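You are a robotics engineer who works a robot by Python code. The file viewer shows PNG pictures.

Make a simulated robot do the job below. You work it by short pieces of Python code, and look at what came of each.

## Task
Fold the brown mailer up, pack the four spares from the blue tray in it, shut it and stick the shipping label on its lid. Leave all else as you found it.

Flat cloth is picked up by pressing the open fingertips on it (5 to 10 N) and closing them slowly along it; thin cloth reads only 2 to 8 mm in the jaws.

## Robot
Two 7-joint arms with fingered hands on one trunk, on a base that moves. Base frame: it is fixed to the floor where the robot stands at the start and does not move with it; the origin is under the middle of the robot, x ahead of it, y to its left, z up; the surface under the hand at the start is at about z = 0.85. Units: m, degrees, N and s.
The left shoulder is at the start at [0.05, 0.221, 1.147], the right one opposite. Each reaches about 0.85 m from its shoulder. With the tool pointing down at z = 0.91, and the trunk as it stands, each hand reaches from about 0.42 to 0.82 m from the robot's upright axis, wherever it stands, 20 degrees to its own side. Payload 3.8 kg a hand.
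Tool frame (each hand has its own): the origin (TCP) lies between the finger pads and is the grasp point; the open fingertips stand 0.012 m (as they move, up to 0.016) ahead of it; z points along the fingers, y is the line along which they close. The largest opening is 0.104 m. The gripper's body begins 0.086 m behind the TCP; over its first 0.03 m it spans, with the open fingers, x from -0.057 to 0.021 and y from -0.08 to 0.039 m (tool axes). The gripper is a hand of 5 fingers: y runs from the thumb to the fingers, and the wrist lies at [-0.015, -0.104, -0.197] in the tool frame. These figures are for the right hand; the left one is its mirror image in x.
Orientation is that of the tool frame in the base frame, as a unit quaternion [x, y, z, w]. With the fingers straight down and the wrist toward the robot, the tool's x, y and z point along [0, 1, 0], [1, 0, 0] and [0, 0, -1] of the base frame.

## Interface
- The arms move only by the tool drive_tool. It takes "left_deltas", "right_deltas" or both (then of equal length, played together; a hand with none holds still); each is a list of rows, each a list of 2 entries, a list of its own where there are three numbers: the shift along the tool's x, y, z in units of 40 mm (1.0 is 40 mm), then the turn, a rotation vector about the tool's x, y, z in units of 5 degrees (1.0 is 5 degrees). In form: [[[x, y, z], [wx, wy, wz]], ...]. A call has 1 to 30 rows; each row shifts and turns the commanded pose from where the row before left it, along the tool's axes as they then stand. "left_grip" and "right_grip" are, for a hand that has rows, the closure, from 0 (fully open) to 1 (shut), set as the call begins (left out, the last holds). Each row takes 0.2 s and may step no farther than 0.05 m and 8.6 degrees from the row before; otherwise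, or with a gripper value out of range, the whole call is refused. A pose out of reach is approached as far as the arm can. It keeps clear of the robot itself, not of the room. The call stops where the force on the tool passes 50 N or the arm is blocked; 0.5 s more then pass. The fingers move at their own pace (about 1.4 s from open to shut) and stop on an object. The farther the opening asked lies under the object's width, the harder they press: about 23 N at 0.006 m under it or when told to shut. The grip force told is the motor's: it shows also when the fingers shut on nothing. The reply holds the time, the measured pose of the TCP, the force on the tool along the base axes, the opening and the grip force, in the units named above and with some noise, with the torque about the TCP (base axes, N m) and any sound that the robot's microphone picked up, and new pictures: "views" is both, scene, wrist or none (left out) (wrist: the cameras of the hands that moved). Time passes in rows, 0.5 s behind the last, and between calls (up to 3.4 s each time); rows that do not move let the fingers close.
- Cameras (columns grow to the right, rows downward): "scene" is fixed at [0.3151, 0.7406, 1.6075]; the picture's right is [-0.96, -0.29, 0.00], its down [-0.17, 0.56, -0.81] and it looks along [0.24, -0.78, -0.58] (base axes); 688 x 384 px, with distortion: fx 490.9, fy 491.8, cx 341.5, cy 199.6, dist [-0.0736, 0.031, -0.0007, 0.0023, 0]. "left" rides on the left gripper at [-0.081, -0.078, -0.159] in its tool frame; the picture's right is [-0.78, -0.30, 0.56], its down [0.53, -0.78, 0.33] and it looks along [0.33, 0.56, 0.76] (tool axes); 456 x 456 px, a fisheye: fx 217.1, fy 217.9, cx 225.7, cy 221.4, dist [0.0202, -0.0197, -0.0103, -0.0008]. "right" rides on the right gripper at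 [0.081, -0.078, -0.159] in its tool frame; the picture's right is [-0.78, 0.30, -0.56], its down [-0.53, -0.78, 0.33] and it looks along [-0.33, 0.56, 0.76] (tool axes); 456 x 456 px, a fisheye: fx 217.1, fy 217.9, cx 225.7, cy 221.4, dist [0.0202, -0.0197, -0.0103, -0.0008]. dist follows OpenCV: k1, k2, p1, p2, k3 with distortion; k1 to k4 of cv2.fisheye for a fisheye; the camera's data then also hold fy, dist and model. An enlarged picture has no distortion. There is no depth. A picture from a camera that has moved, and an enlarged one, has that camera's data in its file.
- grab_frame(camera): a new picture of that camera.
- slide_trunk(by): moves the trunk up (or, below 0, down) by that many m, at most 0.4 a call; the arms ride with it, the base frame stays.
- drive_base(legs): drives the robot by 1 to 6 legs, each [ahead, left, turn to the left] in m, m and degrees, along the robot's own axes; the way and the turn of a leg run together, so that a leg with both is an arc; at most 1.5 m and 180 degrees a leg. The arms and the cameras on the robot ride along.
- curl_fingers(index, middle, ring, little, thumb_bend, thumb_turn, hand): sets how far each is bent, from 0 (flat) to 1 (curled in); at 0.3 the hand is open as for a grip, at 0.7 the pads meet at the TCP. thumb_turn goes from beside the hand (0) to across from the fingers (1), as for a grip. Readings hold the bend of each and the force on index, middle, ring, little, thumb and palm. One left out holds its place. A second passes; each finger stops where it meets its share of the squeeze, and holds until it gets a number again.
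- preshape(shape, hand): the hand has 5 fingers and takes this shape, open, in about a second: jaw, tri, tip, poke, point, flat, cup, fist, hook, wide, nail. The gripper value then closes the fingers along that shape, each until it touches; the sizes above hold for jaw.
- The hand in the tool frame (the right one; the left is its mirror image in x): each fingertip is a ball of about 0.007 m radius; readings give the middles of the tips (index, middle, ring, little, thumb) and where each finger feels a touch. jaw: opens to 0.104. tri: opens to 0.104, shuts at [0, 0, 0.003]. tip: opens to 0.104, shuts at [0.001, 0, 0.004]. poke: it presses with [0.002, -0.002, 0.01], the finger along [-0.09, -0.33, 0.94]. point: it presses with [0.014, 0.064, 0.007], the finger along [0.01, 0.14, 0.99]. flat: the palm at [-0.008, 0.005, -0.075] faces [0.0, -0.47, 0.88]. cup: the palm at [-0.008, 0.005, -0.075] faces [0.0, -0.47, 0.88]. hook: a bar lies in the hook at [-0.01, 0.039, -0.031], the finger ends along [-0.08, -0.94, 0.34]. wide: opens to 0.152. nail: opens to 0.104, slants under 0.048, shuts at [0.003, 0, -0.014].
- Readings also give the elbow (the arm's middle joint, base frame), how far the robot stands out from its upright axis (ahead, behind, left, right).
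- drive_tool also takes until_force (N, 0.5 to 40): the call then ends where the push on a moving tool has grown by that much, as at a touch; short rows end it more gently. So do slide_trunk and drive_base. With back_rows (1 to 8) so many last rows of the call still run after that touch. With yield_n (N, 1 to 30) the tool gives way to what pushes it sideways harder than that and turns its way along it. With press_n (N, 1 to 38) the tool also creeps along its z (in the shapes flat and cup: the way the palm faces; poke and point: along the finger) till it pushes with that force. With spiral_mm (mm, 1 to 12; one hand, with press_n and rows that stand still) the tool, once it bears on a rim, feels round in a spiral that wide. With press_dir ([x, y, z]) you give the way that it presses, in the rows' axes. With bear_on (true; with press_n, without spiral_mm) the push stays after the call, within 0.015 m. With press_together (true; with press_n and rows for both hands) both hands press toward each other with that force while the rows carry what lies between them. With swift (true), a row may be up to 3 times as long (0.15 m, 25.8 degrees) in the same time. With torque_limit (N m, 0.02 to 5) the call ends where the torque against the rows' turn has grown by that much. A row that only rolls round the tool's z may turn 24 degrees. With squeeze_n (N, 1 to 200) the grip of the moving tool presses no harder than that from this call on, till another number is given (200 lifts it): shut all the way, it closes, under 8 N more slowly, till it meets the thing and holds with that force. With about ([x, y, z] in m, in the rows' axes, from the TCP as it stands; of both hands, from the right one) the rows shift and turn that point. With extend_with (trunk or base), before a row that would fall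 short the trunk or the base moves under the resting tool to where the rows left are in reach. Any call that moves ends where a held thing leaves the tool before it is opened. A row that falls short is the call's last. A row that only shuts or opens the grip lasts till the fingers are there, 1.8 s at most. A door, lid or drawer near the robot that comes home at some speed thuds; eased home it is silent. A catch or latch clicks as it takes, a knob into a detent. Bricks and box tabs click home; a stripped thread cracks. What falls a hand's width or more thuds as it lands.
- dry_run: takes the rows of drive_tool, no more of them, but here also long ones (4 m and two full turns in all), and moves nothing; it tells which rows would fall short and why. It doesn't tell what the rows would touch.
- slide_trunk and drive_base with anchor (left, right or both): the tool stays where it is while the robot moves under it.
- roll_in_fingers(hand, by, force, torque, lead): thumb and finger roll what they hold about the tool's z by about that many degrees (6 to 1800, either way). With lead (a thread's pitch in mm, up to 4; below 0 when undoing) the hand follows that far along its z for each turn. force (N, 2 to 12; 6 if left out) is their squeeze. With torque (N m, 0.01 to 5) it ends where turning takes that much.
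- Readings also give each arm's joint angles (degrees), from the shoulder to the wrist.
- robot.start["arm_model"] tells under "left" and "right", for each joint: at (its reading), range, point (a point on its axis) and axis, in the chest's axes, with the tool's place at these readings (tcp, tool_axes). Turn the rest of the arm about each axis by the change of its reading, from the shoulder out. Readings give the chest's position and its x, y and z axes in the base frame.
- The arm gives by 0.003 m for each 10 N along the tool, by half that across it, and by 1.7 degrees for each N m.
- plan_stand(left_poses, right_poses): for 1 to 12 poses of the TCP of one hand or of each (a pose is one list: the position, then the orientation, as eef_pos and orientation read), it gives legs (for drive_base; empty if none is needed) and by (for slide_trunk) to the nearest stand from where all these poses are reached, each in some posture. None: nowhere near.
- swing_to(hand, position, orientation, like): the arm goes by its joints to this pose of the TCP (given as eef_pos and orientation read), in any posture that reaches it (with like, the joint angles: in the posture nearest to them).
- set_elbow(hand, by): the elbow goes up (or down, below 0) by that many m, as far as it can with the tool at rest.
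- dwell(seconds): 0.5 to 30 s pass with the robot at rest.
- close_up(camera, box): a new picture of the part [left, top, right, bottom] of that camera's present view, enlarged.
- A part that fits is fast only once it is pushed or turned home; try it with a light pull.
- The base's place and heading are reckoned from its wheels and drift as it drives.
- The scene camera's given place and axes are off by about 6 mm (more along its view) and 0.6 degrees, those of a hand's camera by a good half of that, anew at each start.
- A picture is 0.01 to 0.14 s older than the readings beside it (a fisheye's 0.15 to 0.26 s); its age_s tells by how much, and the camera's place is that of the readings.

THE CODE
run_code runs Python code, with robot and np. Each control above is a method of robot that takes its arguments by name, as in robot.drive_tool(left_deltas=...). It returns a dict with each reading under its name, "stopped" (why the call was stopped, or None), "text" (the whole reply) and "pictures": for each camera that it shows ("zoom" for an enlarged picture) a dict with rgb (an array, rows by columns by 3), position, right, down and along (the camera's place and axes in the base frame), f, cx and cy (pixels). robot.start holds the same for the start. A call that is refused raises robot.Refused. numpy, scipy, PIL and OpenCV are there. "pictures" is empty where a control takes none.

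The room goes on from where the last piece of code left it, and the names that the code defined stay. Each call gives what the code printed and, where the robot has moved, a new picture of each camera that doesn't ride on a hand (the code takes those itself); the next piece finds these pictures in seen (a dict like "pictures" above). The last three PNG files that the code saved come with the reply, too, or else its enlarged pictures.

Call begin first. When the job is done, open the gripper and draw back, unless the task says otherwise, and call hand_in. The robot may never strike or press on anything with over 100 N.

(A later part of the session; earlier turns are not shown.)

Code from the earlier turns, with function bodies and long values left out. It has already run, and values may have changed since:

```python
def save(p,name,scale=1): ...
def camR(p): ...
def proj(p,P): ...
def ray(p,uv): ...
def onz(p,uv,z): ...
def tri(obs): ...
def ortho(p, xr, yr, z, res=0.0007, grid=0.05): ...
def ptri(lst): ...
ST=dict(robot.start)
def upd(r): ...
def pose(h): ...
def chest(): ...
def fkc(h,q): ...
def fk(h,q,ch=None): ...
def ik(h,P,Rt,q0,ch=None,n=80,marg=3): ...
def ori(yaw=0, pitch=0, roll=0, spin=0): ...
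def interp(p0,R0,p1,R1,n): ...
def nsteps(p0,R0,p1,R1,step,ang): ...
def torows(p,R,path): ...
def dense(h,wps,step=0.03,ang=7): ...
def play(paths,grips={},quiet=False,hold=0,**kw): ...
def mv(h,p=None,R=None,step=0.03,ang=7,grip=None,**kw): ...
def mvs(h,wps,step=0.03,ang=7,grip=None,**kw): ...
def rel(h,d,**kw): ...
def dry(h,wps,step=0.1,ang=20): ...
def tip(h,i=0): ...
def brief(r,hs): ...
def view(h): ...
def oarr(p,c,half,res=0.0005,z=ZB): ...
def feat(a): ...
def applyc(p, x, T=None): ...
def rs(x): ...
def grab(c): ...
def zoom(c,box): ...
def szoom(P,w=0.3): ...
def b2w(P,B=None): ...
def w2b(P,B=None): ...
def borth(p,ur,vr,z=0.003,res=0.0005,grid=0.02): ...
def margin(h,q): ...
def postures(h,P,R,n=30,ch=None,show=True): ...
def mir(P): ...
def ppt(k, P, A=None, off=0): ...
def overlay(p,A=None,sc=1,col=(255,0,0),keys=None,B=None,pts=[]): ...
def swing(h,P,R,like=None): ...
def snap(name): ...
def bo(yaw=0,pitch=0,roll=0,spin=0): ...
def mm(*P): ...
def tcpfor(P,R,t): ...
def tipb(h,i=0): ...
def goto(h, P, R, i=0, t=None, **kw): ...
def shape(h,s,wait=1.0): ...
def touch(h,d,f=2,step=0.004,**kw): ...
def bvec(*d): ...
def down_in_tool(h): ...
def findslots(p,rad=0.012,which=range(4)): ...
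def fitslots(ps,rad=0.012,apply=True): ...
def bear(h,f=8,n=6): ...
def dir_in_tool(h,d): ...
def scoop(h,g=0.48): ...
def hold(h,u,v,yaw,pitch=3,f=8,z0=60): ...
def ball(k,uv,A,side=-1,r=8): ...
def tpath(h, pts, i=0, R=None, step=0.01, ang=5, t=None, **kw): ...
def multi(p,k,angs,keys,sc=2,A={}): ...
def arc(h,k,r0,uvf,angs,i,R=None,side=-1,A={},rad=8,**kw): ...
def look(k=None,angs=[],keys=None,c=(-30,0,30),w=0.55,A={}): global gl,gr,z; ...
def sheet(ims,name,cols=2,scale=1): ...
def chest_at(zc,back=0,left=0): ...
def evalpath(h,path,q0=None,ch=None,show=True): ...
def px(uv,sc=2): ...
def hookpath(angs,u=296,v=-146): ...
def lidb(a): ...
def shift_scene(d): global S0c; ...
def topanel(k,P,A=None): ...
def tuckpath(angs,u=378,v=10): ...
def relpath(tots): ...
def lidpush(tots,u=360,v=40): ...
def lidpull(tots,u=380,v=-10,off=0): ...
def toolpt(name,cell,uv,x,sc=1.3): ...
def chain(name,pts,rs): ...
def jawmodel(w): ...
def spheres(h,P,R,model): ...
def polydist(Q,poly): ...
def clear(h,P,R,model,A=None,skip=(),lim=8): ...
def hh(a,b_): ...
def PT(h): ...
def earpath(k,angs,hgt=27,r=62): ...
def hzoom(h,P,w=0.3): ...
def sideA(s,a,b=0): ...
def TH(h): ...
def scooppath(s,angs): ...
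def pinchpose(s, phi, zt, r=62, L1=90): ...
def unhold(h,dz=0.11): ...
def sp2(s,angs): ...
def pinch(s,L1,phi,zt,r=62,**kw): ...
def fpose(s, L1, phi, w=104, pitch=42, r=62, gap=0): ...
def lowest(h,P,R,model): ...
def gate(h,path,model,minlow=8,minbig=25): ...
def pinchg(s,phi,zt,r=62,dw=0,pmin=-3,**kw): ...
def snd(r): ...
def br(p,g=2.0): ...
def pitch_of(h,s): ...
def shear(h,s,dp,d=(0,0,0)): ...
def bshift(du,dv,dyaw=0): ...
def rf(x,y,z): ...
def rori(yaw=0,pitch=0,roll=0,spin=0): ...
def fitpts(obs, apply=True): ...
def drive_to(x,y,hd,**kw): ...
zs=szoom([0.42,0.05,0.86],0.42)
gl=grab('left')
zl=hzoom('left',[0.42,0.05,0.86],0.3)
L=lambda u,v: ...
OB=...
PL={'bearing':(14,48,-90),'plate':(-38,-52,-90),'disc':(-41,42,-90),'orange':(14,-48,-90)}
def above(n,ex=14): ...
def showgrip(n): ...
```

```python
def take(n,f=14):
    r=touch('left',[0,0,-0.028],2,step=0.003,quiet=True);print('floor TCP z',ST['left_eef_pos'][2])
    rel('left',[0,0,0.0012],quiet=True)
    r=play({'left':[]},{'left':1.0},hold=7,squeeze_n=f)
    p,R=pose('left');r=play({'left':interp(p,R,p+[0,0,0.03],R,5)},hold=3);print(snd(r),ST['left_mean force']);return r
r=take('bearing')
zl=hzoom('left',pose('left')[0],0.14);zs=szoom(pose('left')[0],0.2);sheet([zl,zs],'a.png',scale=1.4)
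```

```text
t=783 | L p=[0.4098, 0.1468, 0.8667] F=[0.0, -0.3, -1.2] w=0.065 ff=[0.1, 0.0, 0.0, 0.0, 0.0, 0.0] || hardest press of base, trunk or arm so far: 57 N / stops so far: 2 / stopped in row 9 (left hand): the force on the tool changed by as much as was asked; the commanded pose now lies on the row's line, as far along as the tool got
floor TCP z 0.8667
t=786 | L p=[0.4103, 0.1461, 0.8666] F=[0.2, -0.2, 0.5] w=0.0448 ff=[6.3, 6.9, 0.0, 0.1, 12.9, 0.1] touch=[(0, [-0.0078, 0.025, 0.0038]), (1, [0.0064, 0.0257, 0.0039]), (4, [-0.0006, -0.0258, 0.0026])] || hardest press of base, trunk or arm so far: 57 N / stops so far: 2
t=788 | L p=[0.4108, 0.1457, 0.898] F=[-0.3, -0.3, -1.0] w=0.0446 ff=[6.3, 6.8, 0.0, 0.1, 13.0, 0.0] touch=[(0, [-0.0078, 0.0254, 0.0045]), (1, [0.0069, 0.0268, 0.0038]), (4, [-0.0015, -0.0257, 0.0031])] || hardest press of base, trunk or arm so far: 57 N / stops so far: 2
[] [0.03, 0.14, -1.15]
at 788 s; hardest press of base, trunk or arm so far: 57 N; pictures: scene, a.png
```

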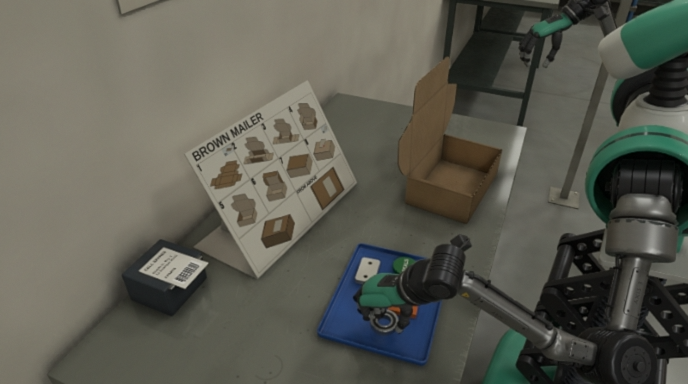

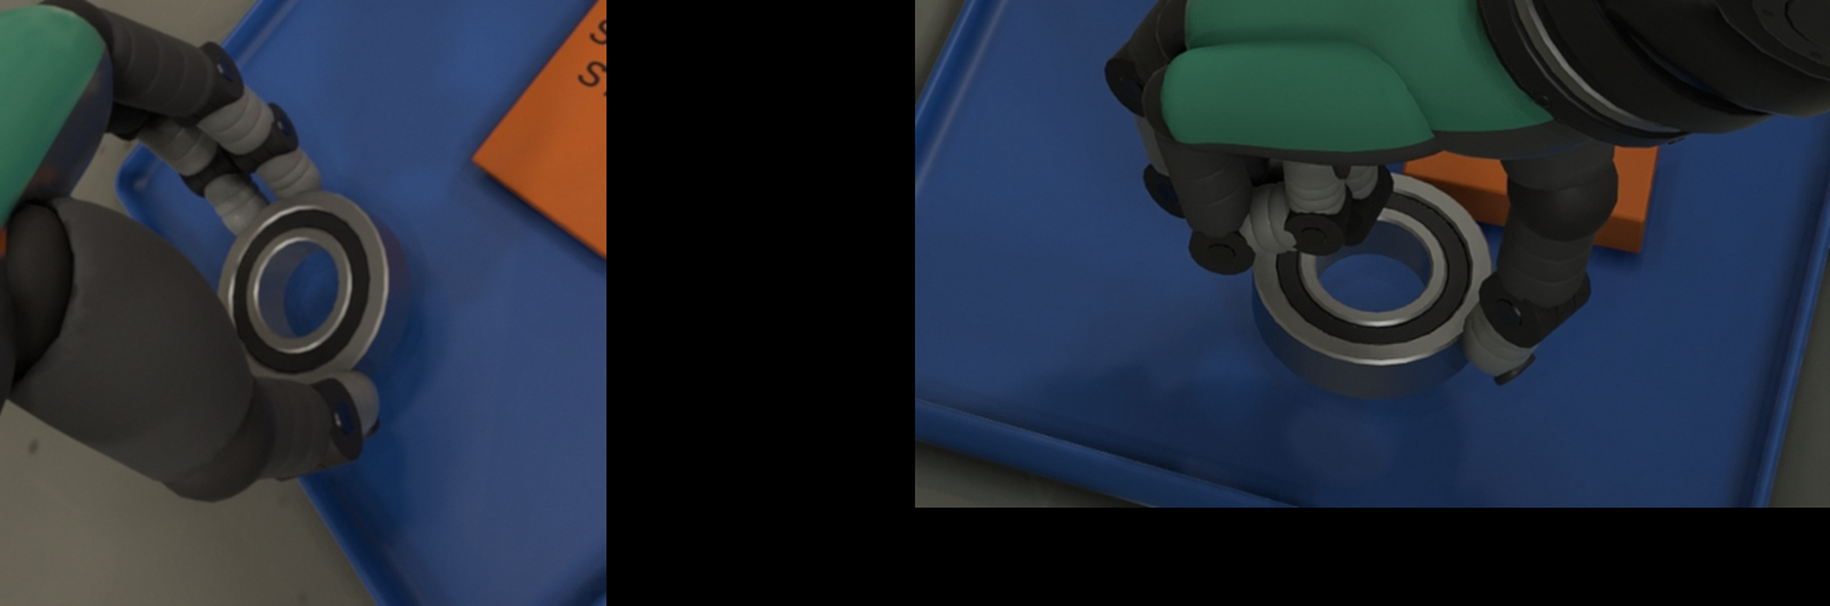

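```python
def carry(n):
    u,v,py=PL[n];p,R=pose('left')
    r=mvs('left',[([p[0],p[1],0.99],R),(mm(-20,250,150),bo(py)),(mm(min(u,-10),v,145),bo(py))],step=0.025,ang=5,quiet=True,hold=2)
    print(r['stopped'],snd(r),ST['left_grip_width'],ST['left_force'],(w2b(pose('left')[0])*1000).round(1))
carry('bearing')
gl=grab('left');zs=szoom(mm(0,0,60),0.45)
overlay(gl,sc=2,keys=['base','F','B','L1','L3','R1','R3','lid']).save('b.png');overlay(zs,sc=2,keys=['base','F','B','L1','L3','R1','R3','lid']).save('a.png')
```

```text
None [] 0.0437 [0.9, 0.5, -1.3] [-10.7  47.1 142.8]
at 795 s; hardest press of base, trunk or arm so far: 57 N; pictures: scene, b.png, a.png
```

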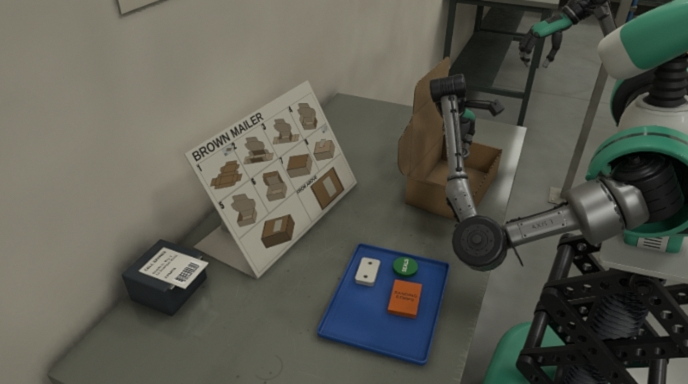

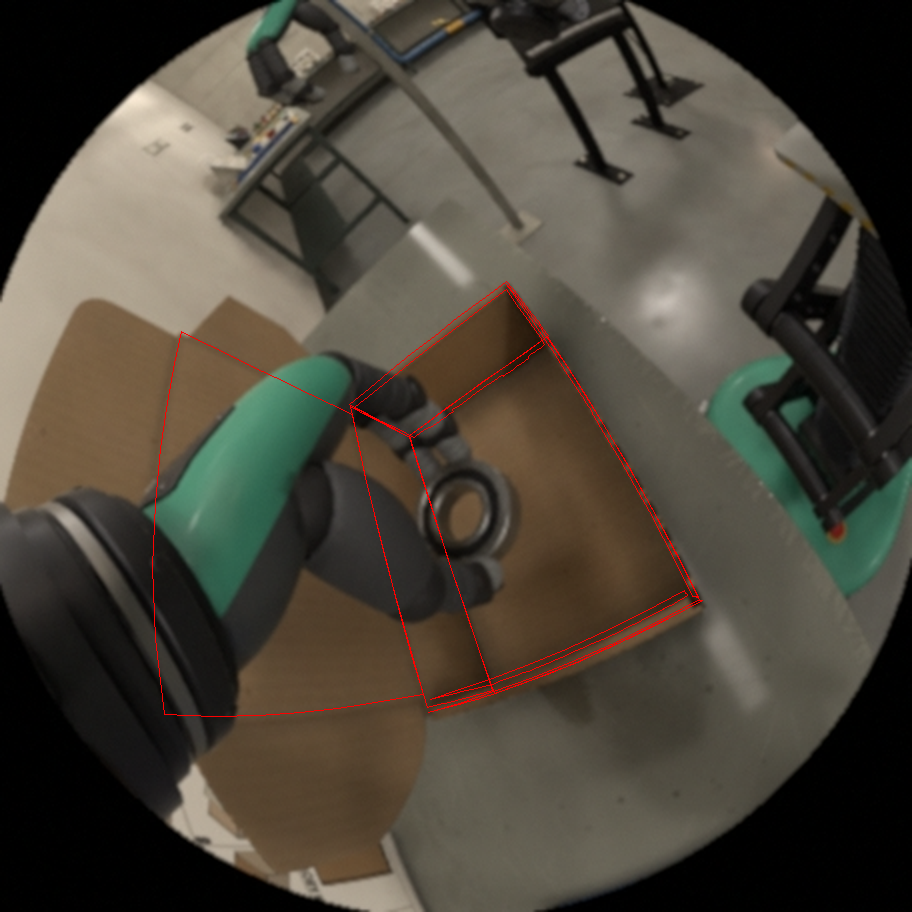

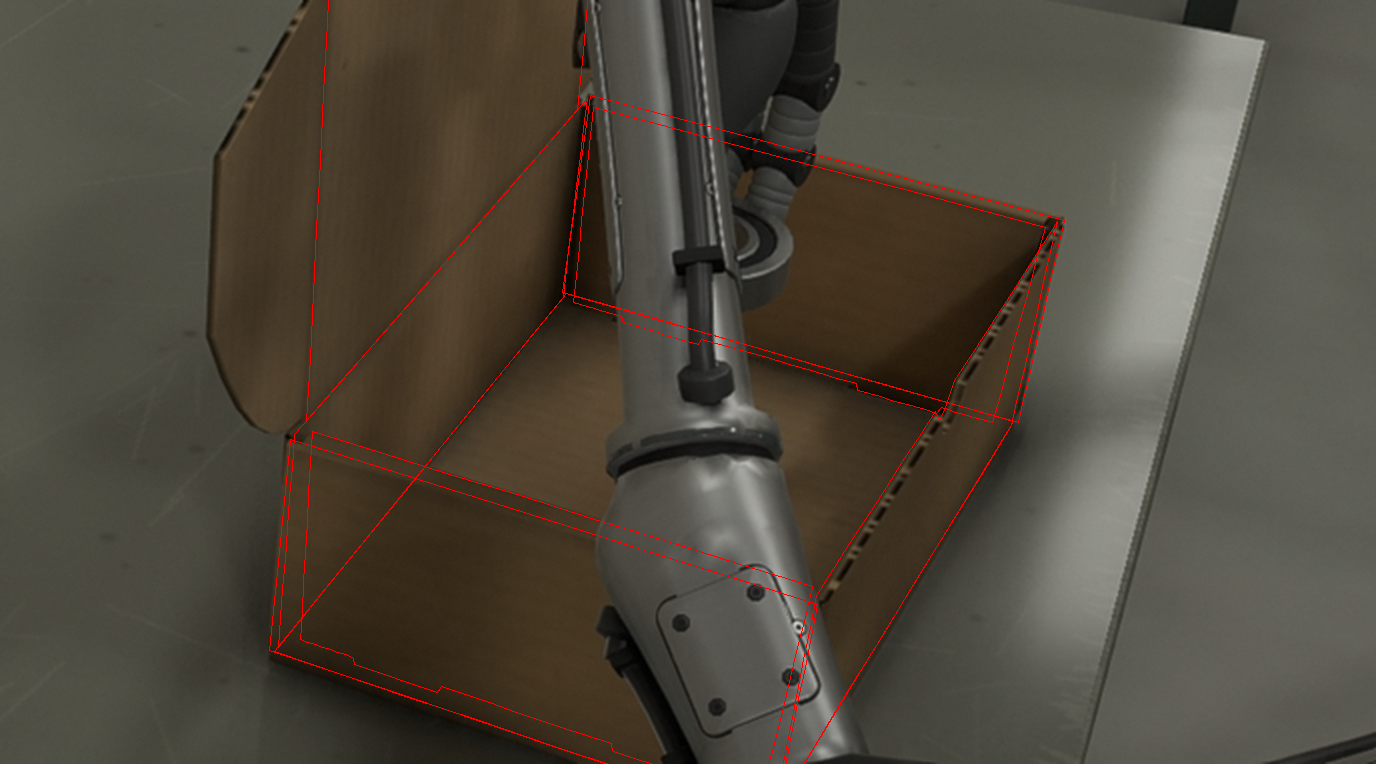

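```python
bshift(0,2.5)
def put(n,ex=8):
    u,v,py=PL[n];w=OB[n][2];R=bo(py);print('elbow',ST['left_elbow'])
    r=mv('left',mm(u,v,85),R,step=0.012,quiet=True,until_force=4);print('elbow',ST['left_elbow'])
    if r['stopped']:return r
    if ST['left_elbow'][2]<0.96: upd(robot.set_elbow(hand='left',by=0.05));print('elbow',ST['left_elbow'])
    r=mv('left',mm(u,v,26),R,step=0.008,quiet=True,until_force=4);print('elbow',ST['left_elbow'],ST['left_force'])
    if r['stopped']:return r
    r=touch('left',[0,0,-0.016],2.5,step=0.002,quiet=True);print('down at',(w2b(pose('left')[0])*1000).round(1),ST['left_force'])
    if not r['stopped']:print('no touch');return r
    r=play({'left':[]},{'left':1-(w+ex)/104},hold=4);print(snd(r))
    p,R=pose('left');r=mvs('left',[(p+[0,0,0.03],R),(mm(min(u,-10),v,140),R)],step=0.015,quiet=True);return r
r=put('bearing')
gl=grab('left');overlay(gl,sc=2,keys=['base']).save('b.png')
```

```text
elbow [0.2712, 0.0053, 1.0018]
elbow [0.2529, 0.0124, 0.9803]
elbow [0.2354, 0.0221, 0.9579] [-0.2, 0.6, -0.5]
t=803 | L p=[0.3673, -0.3351, 0.867] F=[-0.5, -0.1, -1.1] w=0.0439 ff=[6.3, 7.3, 0.0, 0.1, 13.2, 0.0] touch=[(0, [-0.0082, 0.0246, 0.0043]), (1, [0.0065, 0.0249, 0.004]), (4, [-0.0006, -0.0265, 0.0033])] || hardest press of base, trunk or arm so far: 57 N / stops so far: 2 / stopped in row 7 (left hand): the force on the tool changed by as much as was asked; the commanded pose now lies on the row's line, as far along as the tool got
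down at [13.7 47.5 17. ] [-0.5, -0.1, -1.1]
t=804 | L p=[0.3668, -0.3342, 0.8662] F=[0.9, 0.5, 0.4] w=0.0613 ff=[0.1, 0.0, 0.0, 0.0, 0.1, 0.0] || hardest press of base, trunk or arm so far: 57 N / stops so far: 2
[]
at 807 s; hardest press of base, trunk or arm so far: 57 N; pictures: scene, b.png
```

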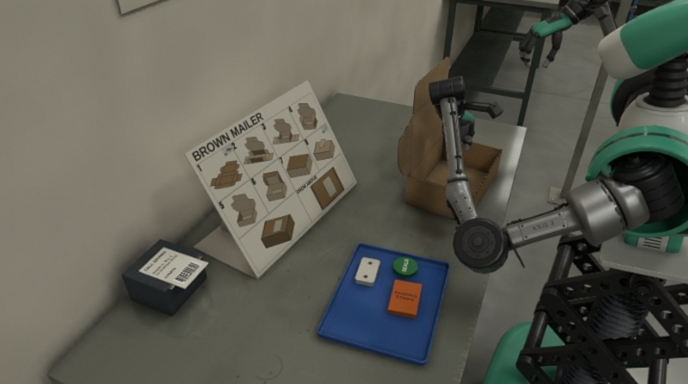

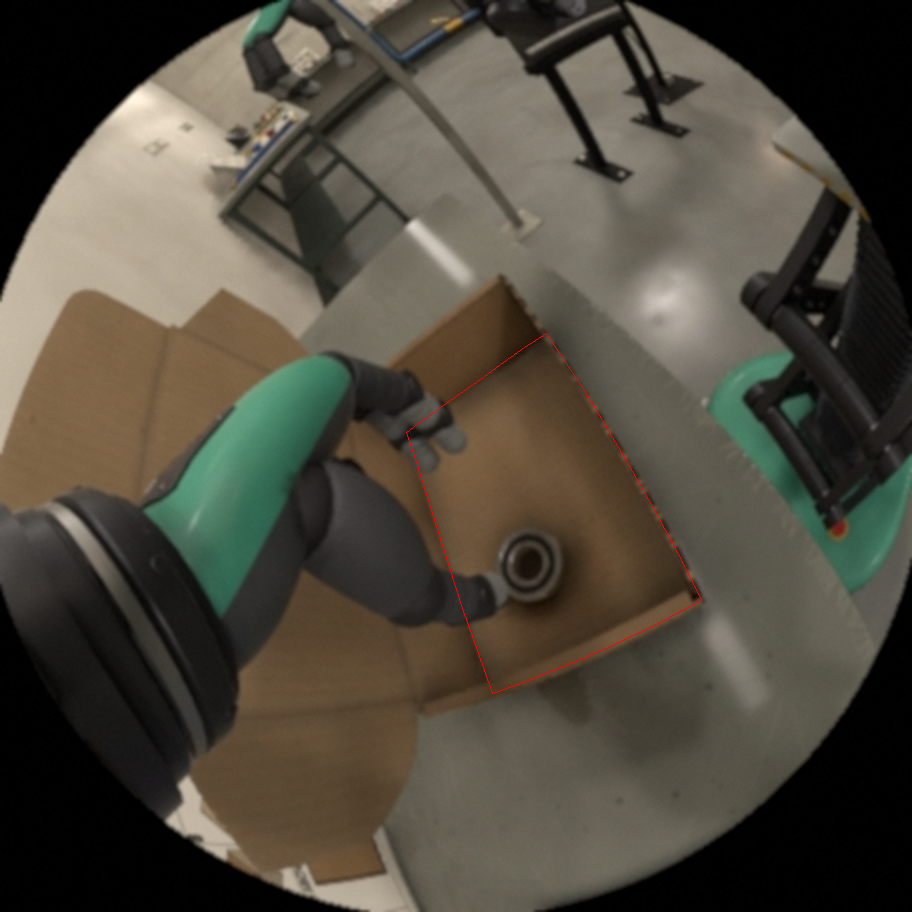

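```python
mv('left',mm(-20,260,150),bo(-90),quiet=True)
above('plate',11);print(ST['left_elbow']);showgrip('plate')
```

```text
!! off by 0.0043 m 0.7 deg [49.1, 59.6, -16.5, 108.4, 106.3, -99.7, -49.1]
at [0.4797, -0.0033, 0.8848] 0.084
[0.1705, 0.156, 1.0208]
at 813 s; hardest press of base, trunk or arm so far: 57 N; pictures: scene, a.png
```

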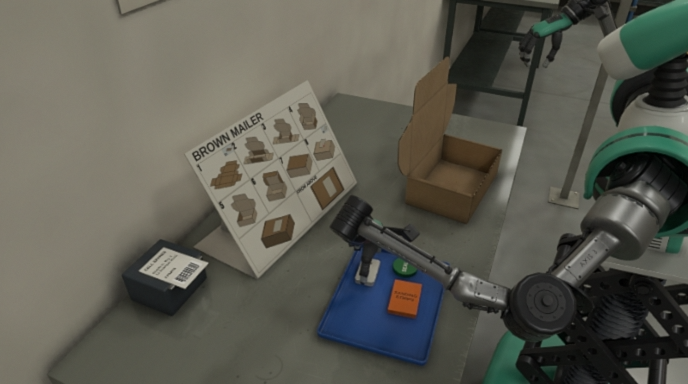

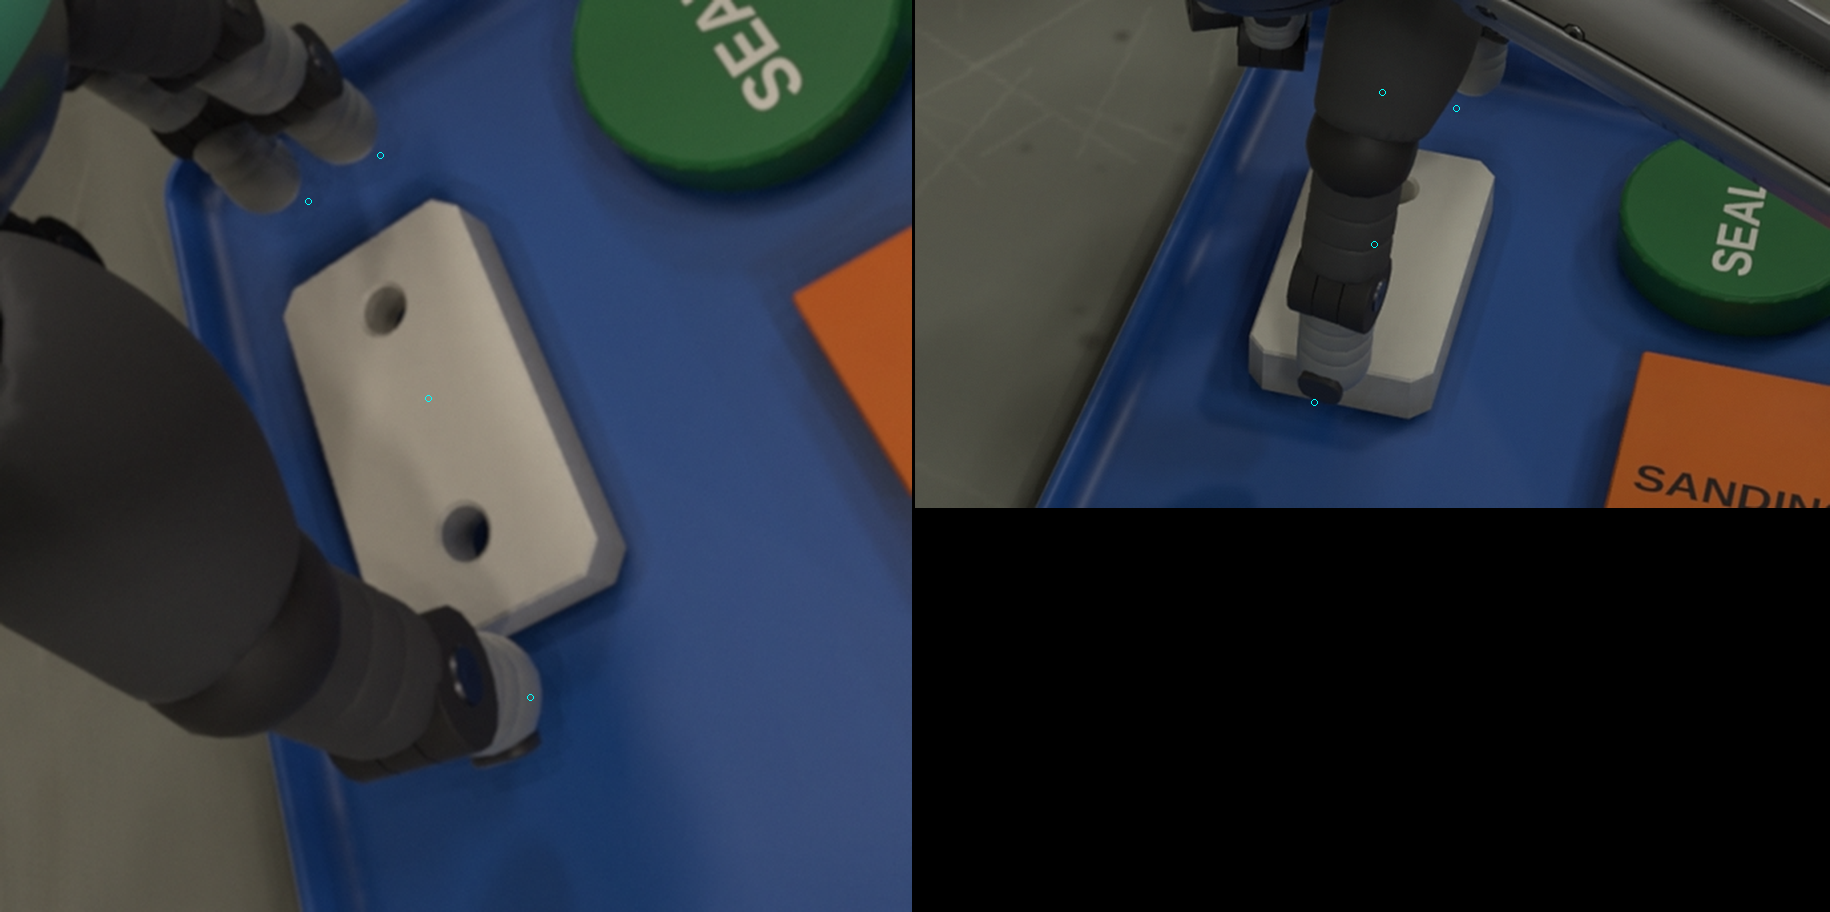

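```python
rel('left',[0,0.003,0],quiet=True)
r=take('plate',14)
zl=hzoom('left',pose('left')[0],0.14);zs=szoom(pose('left')[0],0.2);sheet([zl,zs],'a.png',scale=1.4)
```

```text
t=815 | L p=[0.4796, 0.0016, 0.8658] F=[0.1, 0.0, 0.6] w=0.084 ff=[0.1, 0.6, 0.0, 0.0, 0.1, 0.0] touch=[(1, [0.0132, 0.0489, 0.0115])] || hardest press of base, trunk or arm so far: 57 N / stops so far: 2 / stopped in row 9 (left hand): the force on the tool changed by as much as was asked; the commanded pose now lies on the row's line, as far along as the tool got
floor TCP z 0.8658
t=818 | L p=[0.479, 0.0009, 0.8664] F=[-0.2, 0.7, 0.9] w=0.0652 ff=[6.9, 6.1, 0.0, 0.0, 13.1, 0.1] touch=[(0, [-0.0084, 0.031, 0.004]), (1, [0.0091, 0.0305, 0.0034]), (4, [-0.0004, -0.0389, 0.0032])] || hardest press of base, trunk or arm so far: 57 N / stops so far: 2
t=820 | L p=[0.4799, 0.0008, 0.8953] F=[0.8, -0.1, -0.1] w=0.0649 ff=[6.7, 6.5, 0.1, 0.0, 13.3, 0.0] touch=[(0, [-0.0089, 0.0308, 0.0038]), (1, [0.0079, 0.0309, 0.0044]), (4, [-0.0005, -0.0394, 0.0033])] || hardest press of base, trunk or arm so far: 57 N / stops so far: 2
[] [-0.03, 0.23, -0.47]
at 820 s; hardest press of base, trunk or arm so far: 57 N; pictures: scene, a.png
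```

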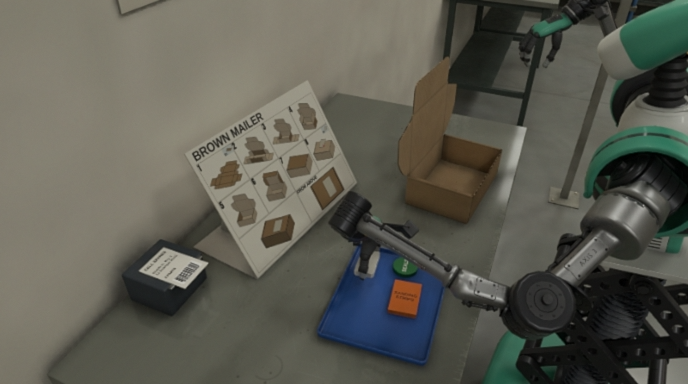

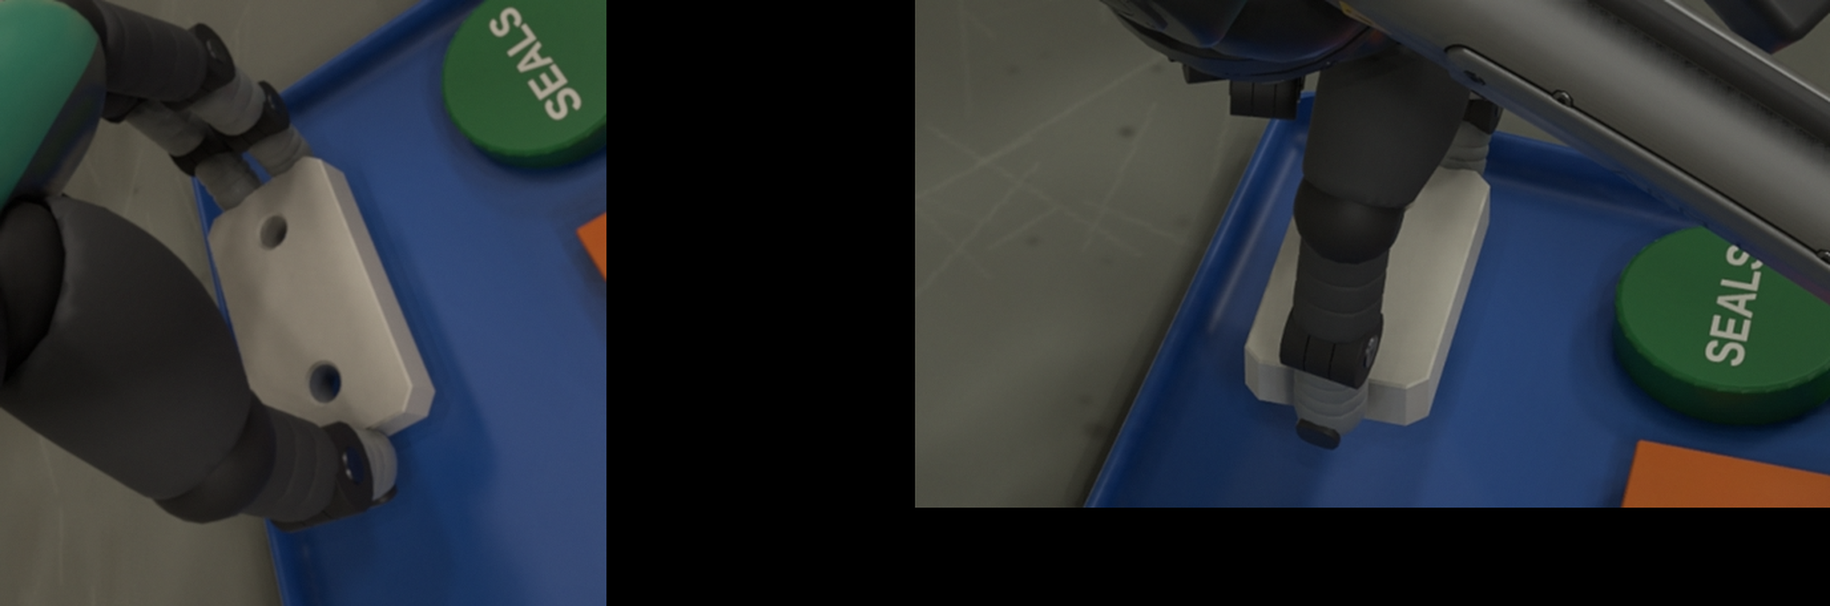

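```python
PL['plate']=(-39,-50,-90)
carry('plate')
r=put('plate',7)
gl=grab('left');overlay(gl,sc=2,keys=['base']).save('b.png')
if not r['stopped']:
    mv('left',mm(-20,260,150),bo(-80),quiet=True)
    OB['disc']=(0.4048,-0.0369,53,-8)
    above('disc',13);print(ST['left_elbow']);showgrip('disc')
```

```text
None [] 0.0642 [0.2, 0.3, -0.5] [-42.  -50.7 146.4]
elbow [0.2827, -0.0488, 1.0068]
elbow [0.2665, -0.0322, 0.9825]
elbow [0.247, -0.0247, 0.957] [0.2, 0.9, -0.7]
t=833 | L p=[0.2937, -0.4191, 0.8651] F=[-0.4, -0.3, -0.7] w=0.0644 ff=[7.1, 6.2, 0.0, 0.0, 13.3, 0.0] touch=[(0, [-0.009, 0.0309, 0.0041]), (1, [0.0092, 0.031, 0.0039]), (4, [0.0001, -0.0387, 0.0027])] || hardest press of base, trunk or arm so far: 57 N / stops so far: 2 / stopped in row 7 (left hand): the force on the tool changed by as much as was asked; the commanded pose now lies on the row's line, as far along as the tool got
down at [-38.3 -51.4  15.1] [-0.4, -0.3, -0.7]
t=835 | L p=[0.293, -0.4172, 0.866] F=[0.4, 0.2, 0.3] w=0.0772 ff=[0.0, 1.1, 0.0, 0.0, 0.0, 0.1] touch=[(1, [0.0089, 0.0695, -0.0389])] || hardest press of base, trunk or arm so far: 57 N / stops so far: 2
[]
at [0.4036, -0.0377, 0.8849] 0.0659
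[0.0558, 0.1888, 0.9901]
at 845 s; hardest press of base, trunk or arm so far: 57 N; pictures: scene, b.png, a.png
```

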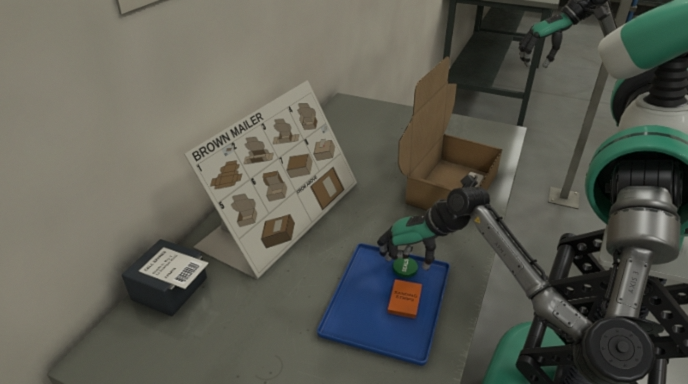

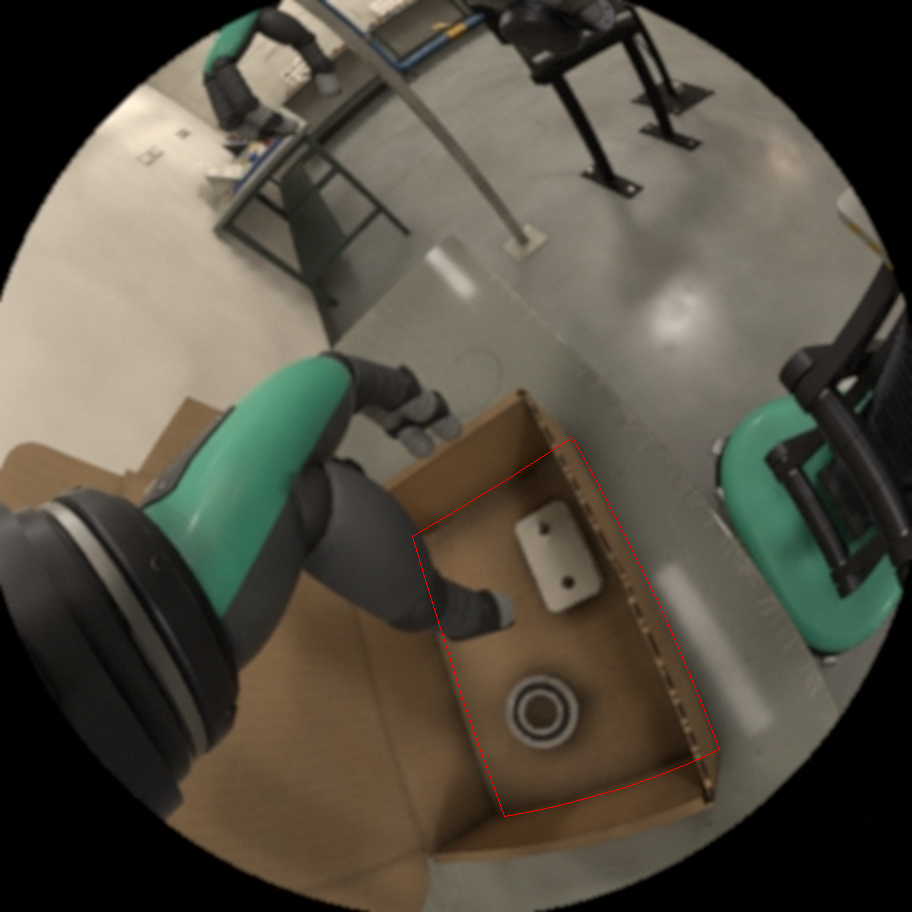

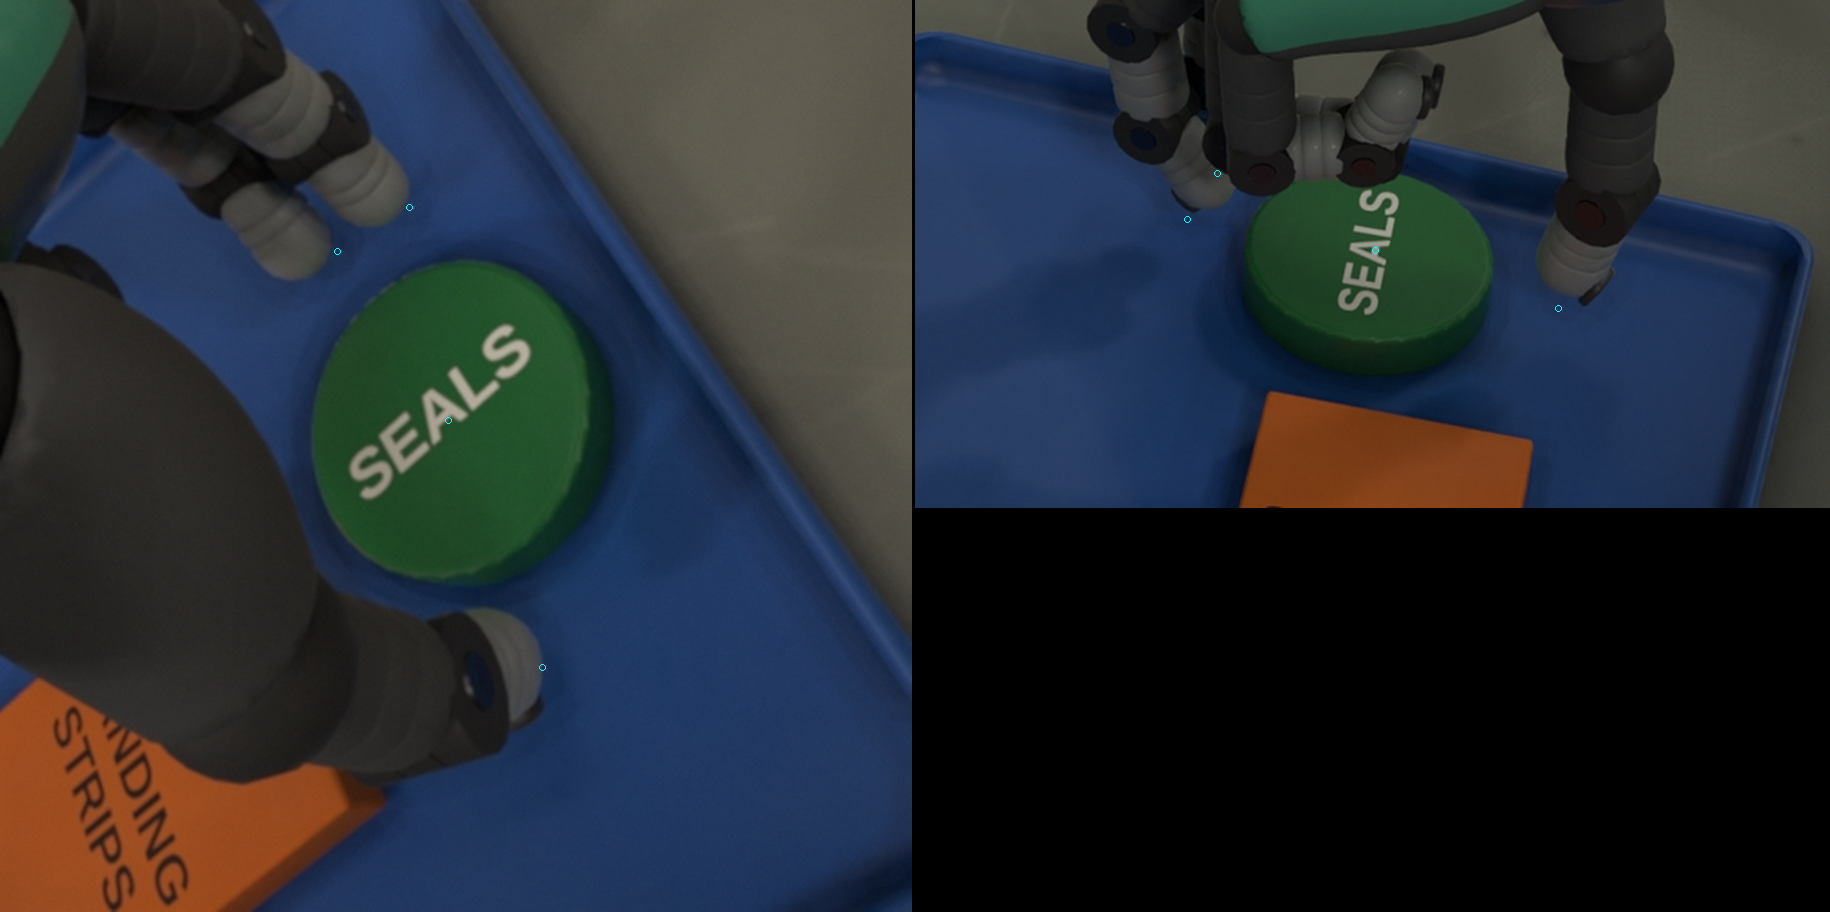

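```python
a=borth(gl,(-0.1,0.1),(-0.14,0.14),0.015,0.0004,0.02);a.save('b.png')
rel('left',[0.001,0.0008,0],quiet=True)
r=take('disc',14)
zl=hzoom('left',pose('left')[0],0.14);zs=szoom(pose('left')[0],0.2);sheet([zl,zs],'a.png',scale=1.4)
```

```text
t=848 | L p=[0.4058, -0.0374, 0.8659] F=[0.2, 0.1, 1.5] w=0.0659 ff=[0.0, 1.2, 0.0, 0.0, 0.0, 0.0] touch=[(1, [0.0133, 0.039, 0.0123])] || hardest press of base, trunk or arm so far: 57 N / stops so far: 2 / stopped in row 9 (left hand): the force on the tool changed by as much as was asked; the commanded pose now lies on the row's line, as far along as the tool got
floor TCP z 0.8659
t=850 | L p=[0.4048, -0.0368, 0.8667] F=[-0.4, 0.3, -0.2] w=0.0459 ff=[6.8, 7.1, 0.0, 0.1, 14.0, 0.1] touch=[(0, [-0.0072, 0.0244, 0.0038]), (1, [0.0074, 0.026, 0.0043]), (4, [0.001, -0.027, 0.0032])] || hardest press of base, trunk or arm so far: 57 N / stops so far: 2
t=852 | L p=[0.4051, -0.0366, 0.8974] F=[0.4, -0.1, -0.7] w=0.0453 ff=[6.9, 7.3, 0.1, 0.0, 14.1, 0.0] touch=[(0, [-0.0078, 0.0248, 0.0034]), (1, [0.0069, 0.0258, 0.0037]), (4, [0.0007, -0.0273, 0.0032])] || hardest press of base, trunk or arm so far: 57 N / stops so far: 2
[] [-0.05, -0.03, -0.58]
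at 852 s; hardest press of base, trunk or arm so far: 57 N; pictures: scene, b.png, a.png
```

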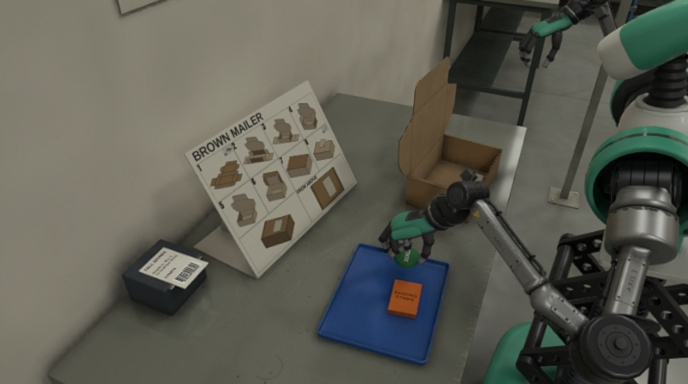

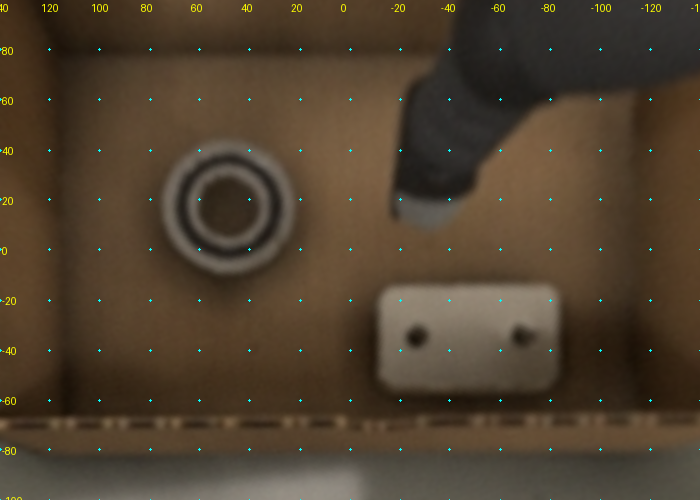

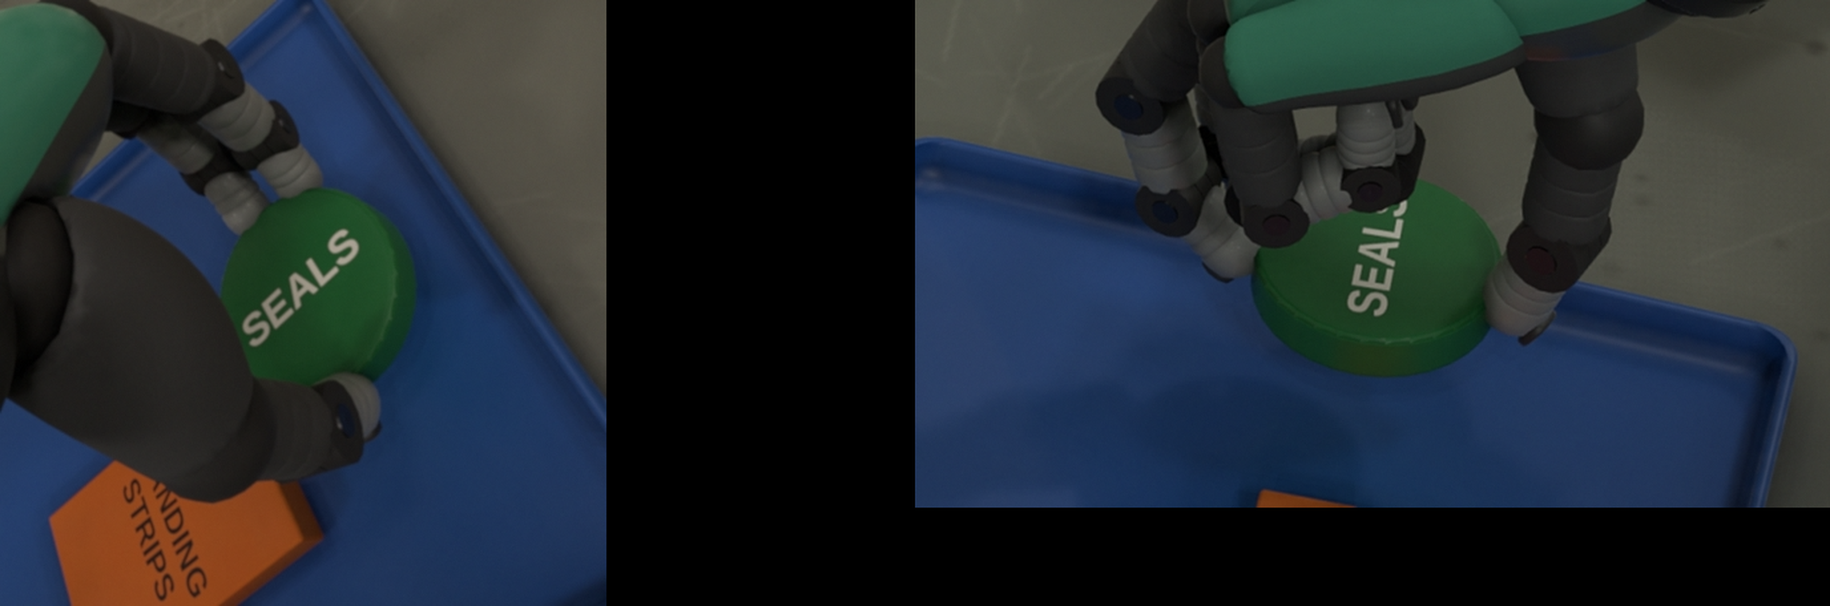

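```python
PL['disc']=(-41,39,-90);PL['orange']=(15,-42,-90)
carry('disc')
r=put('disc',6)
gl=grab('left');borth(gl,(-0.1,0.1),(-0.14,0.14),0.015,0.0004,0.02).save('b.png')
if not r['stopped']:
    mv('left',mm(-20,260,150),bo(-80),quiet=True)
    OB['orange']=(0.3873,0.053,83,-88)
    above('orange',12);print(ST['left_elbow'],ST['left_joint angles']);showgrip('orange')
```

```text
None [] 0.0447 [-0.1, 0.4, 0.9] [-40.7  39.  145.4]
elbow [0.2616, 0.0242, 1.0041]
elbow [0.2444, 0.0407, 0.9798]
elbow [0.221, 0.0505, 0.9584] [0.2, -0.6, -0.5]
t=868 | L p=[0.3118, -0.3297, 0.8663] F=[1.2, -0.3, 1.3] w=0.0451 ff=[8.0, 7.2, 0.0, 0.1, 13.9, 0.0] touch=[(0, [-0.0059, 0.0254, 0.004]), (1, [0.0071, 0.0243, 0.004]), (4, [-0.0004, -0.0278, 0.0025])] || hardest press of base, trunk or arm so far: 57 N / stops so far: 2 / stopped in row 8 (left hand): the force on the tool changed by as much as was asked; the commanded pose now lies on the row's line, as far along as the tool got
down at [-41.6  39.8  16.3] [1.2, -0.3, 1.3]
t=869 | L p=[0.3118, -0.3297, 0.8659] F=[0.3, 0.4, -0.5] w=0.059 ff=[0.1, 0.0, 0.0, 0.0, 0.0, 0.0] || hardest press of base, trunk or arm so far: 57 N / stops so far: 2
[]
at [0.3886, 0.052, 0.8861] 0.0961
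[0.0821, 0.1834, 0.9883] [2.4, 59.8, 24.2, 99.9, 98.0, -98.1, -69.1]
at 877 s; hardest press of base, trunk or arm so far: 57 N; pictures: scene, b.png, a.png
```

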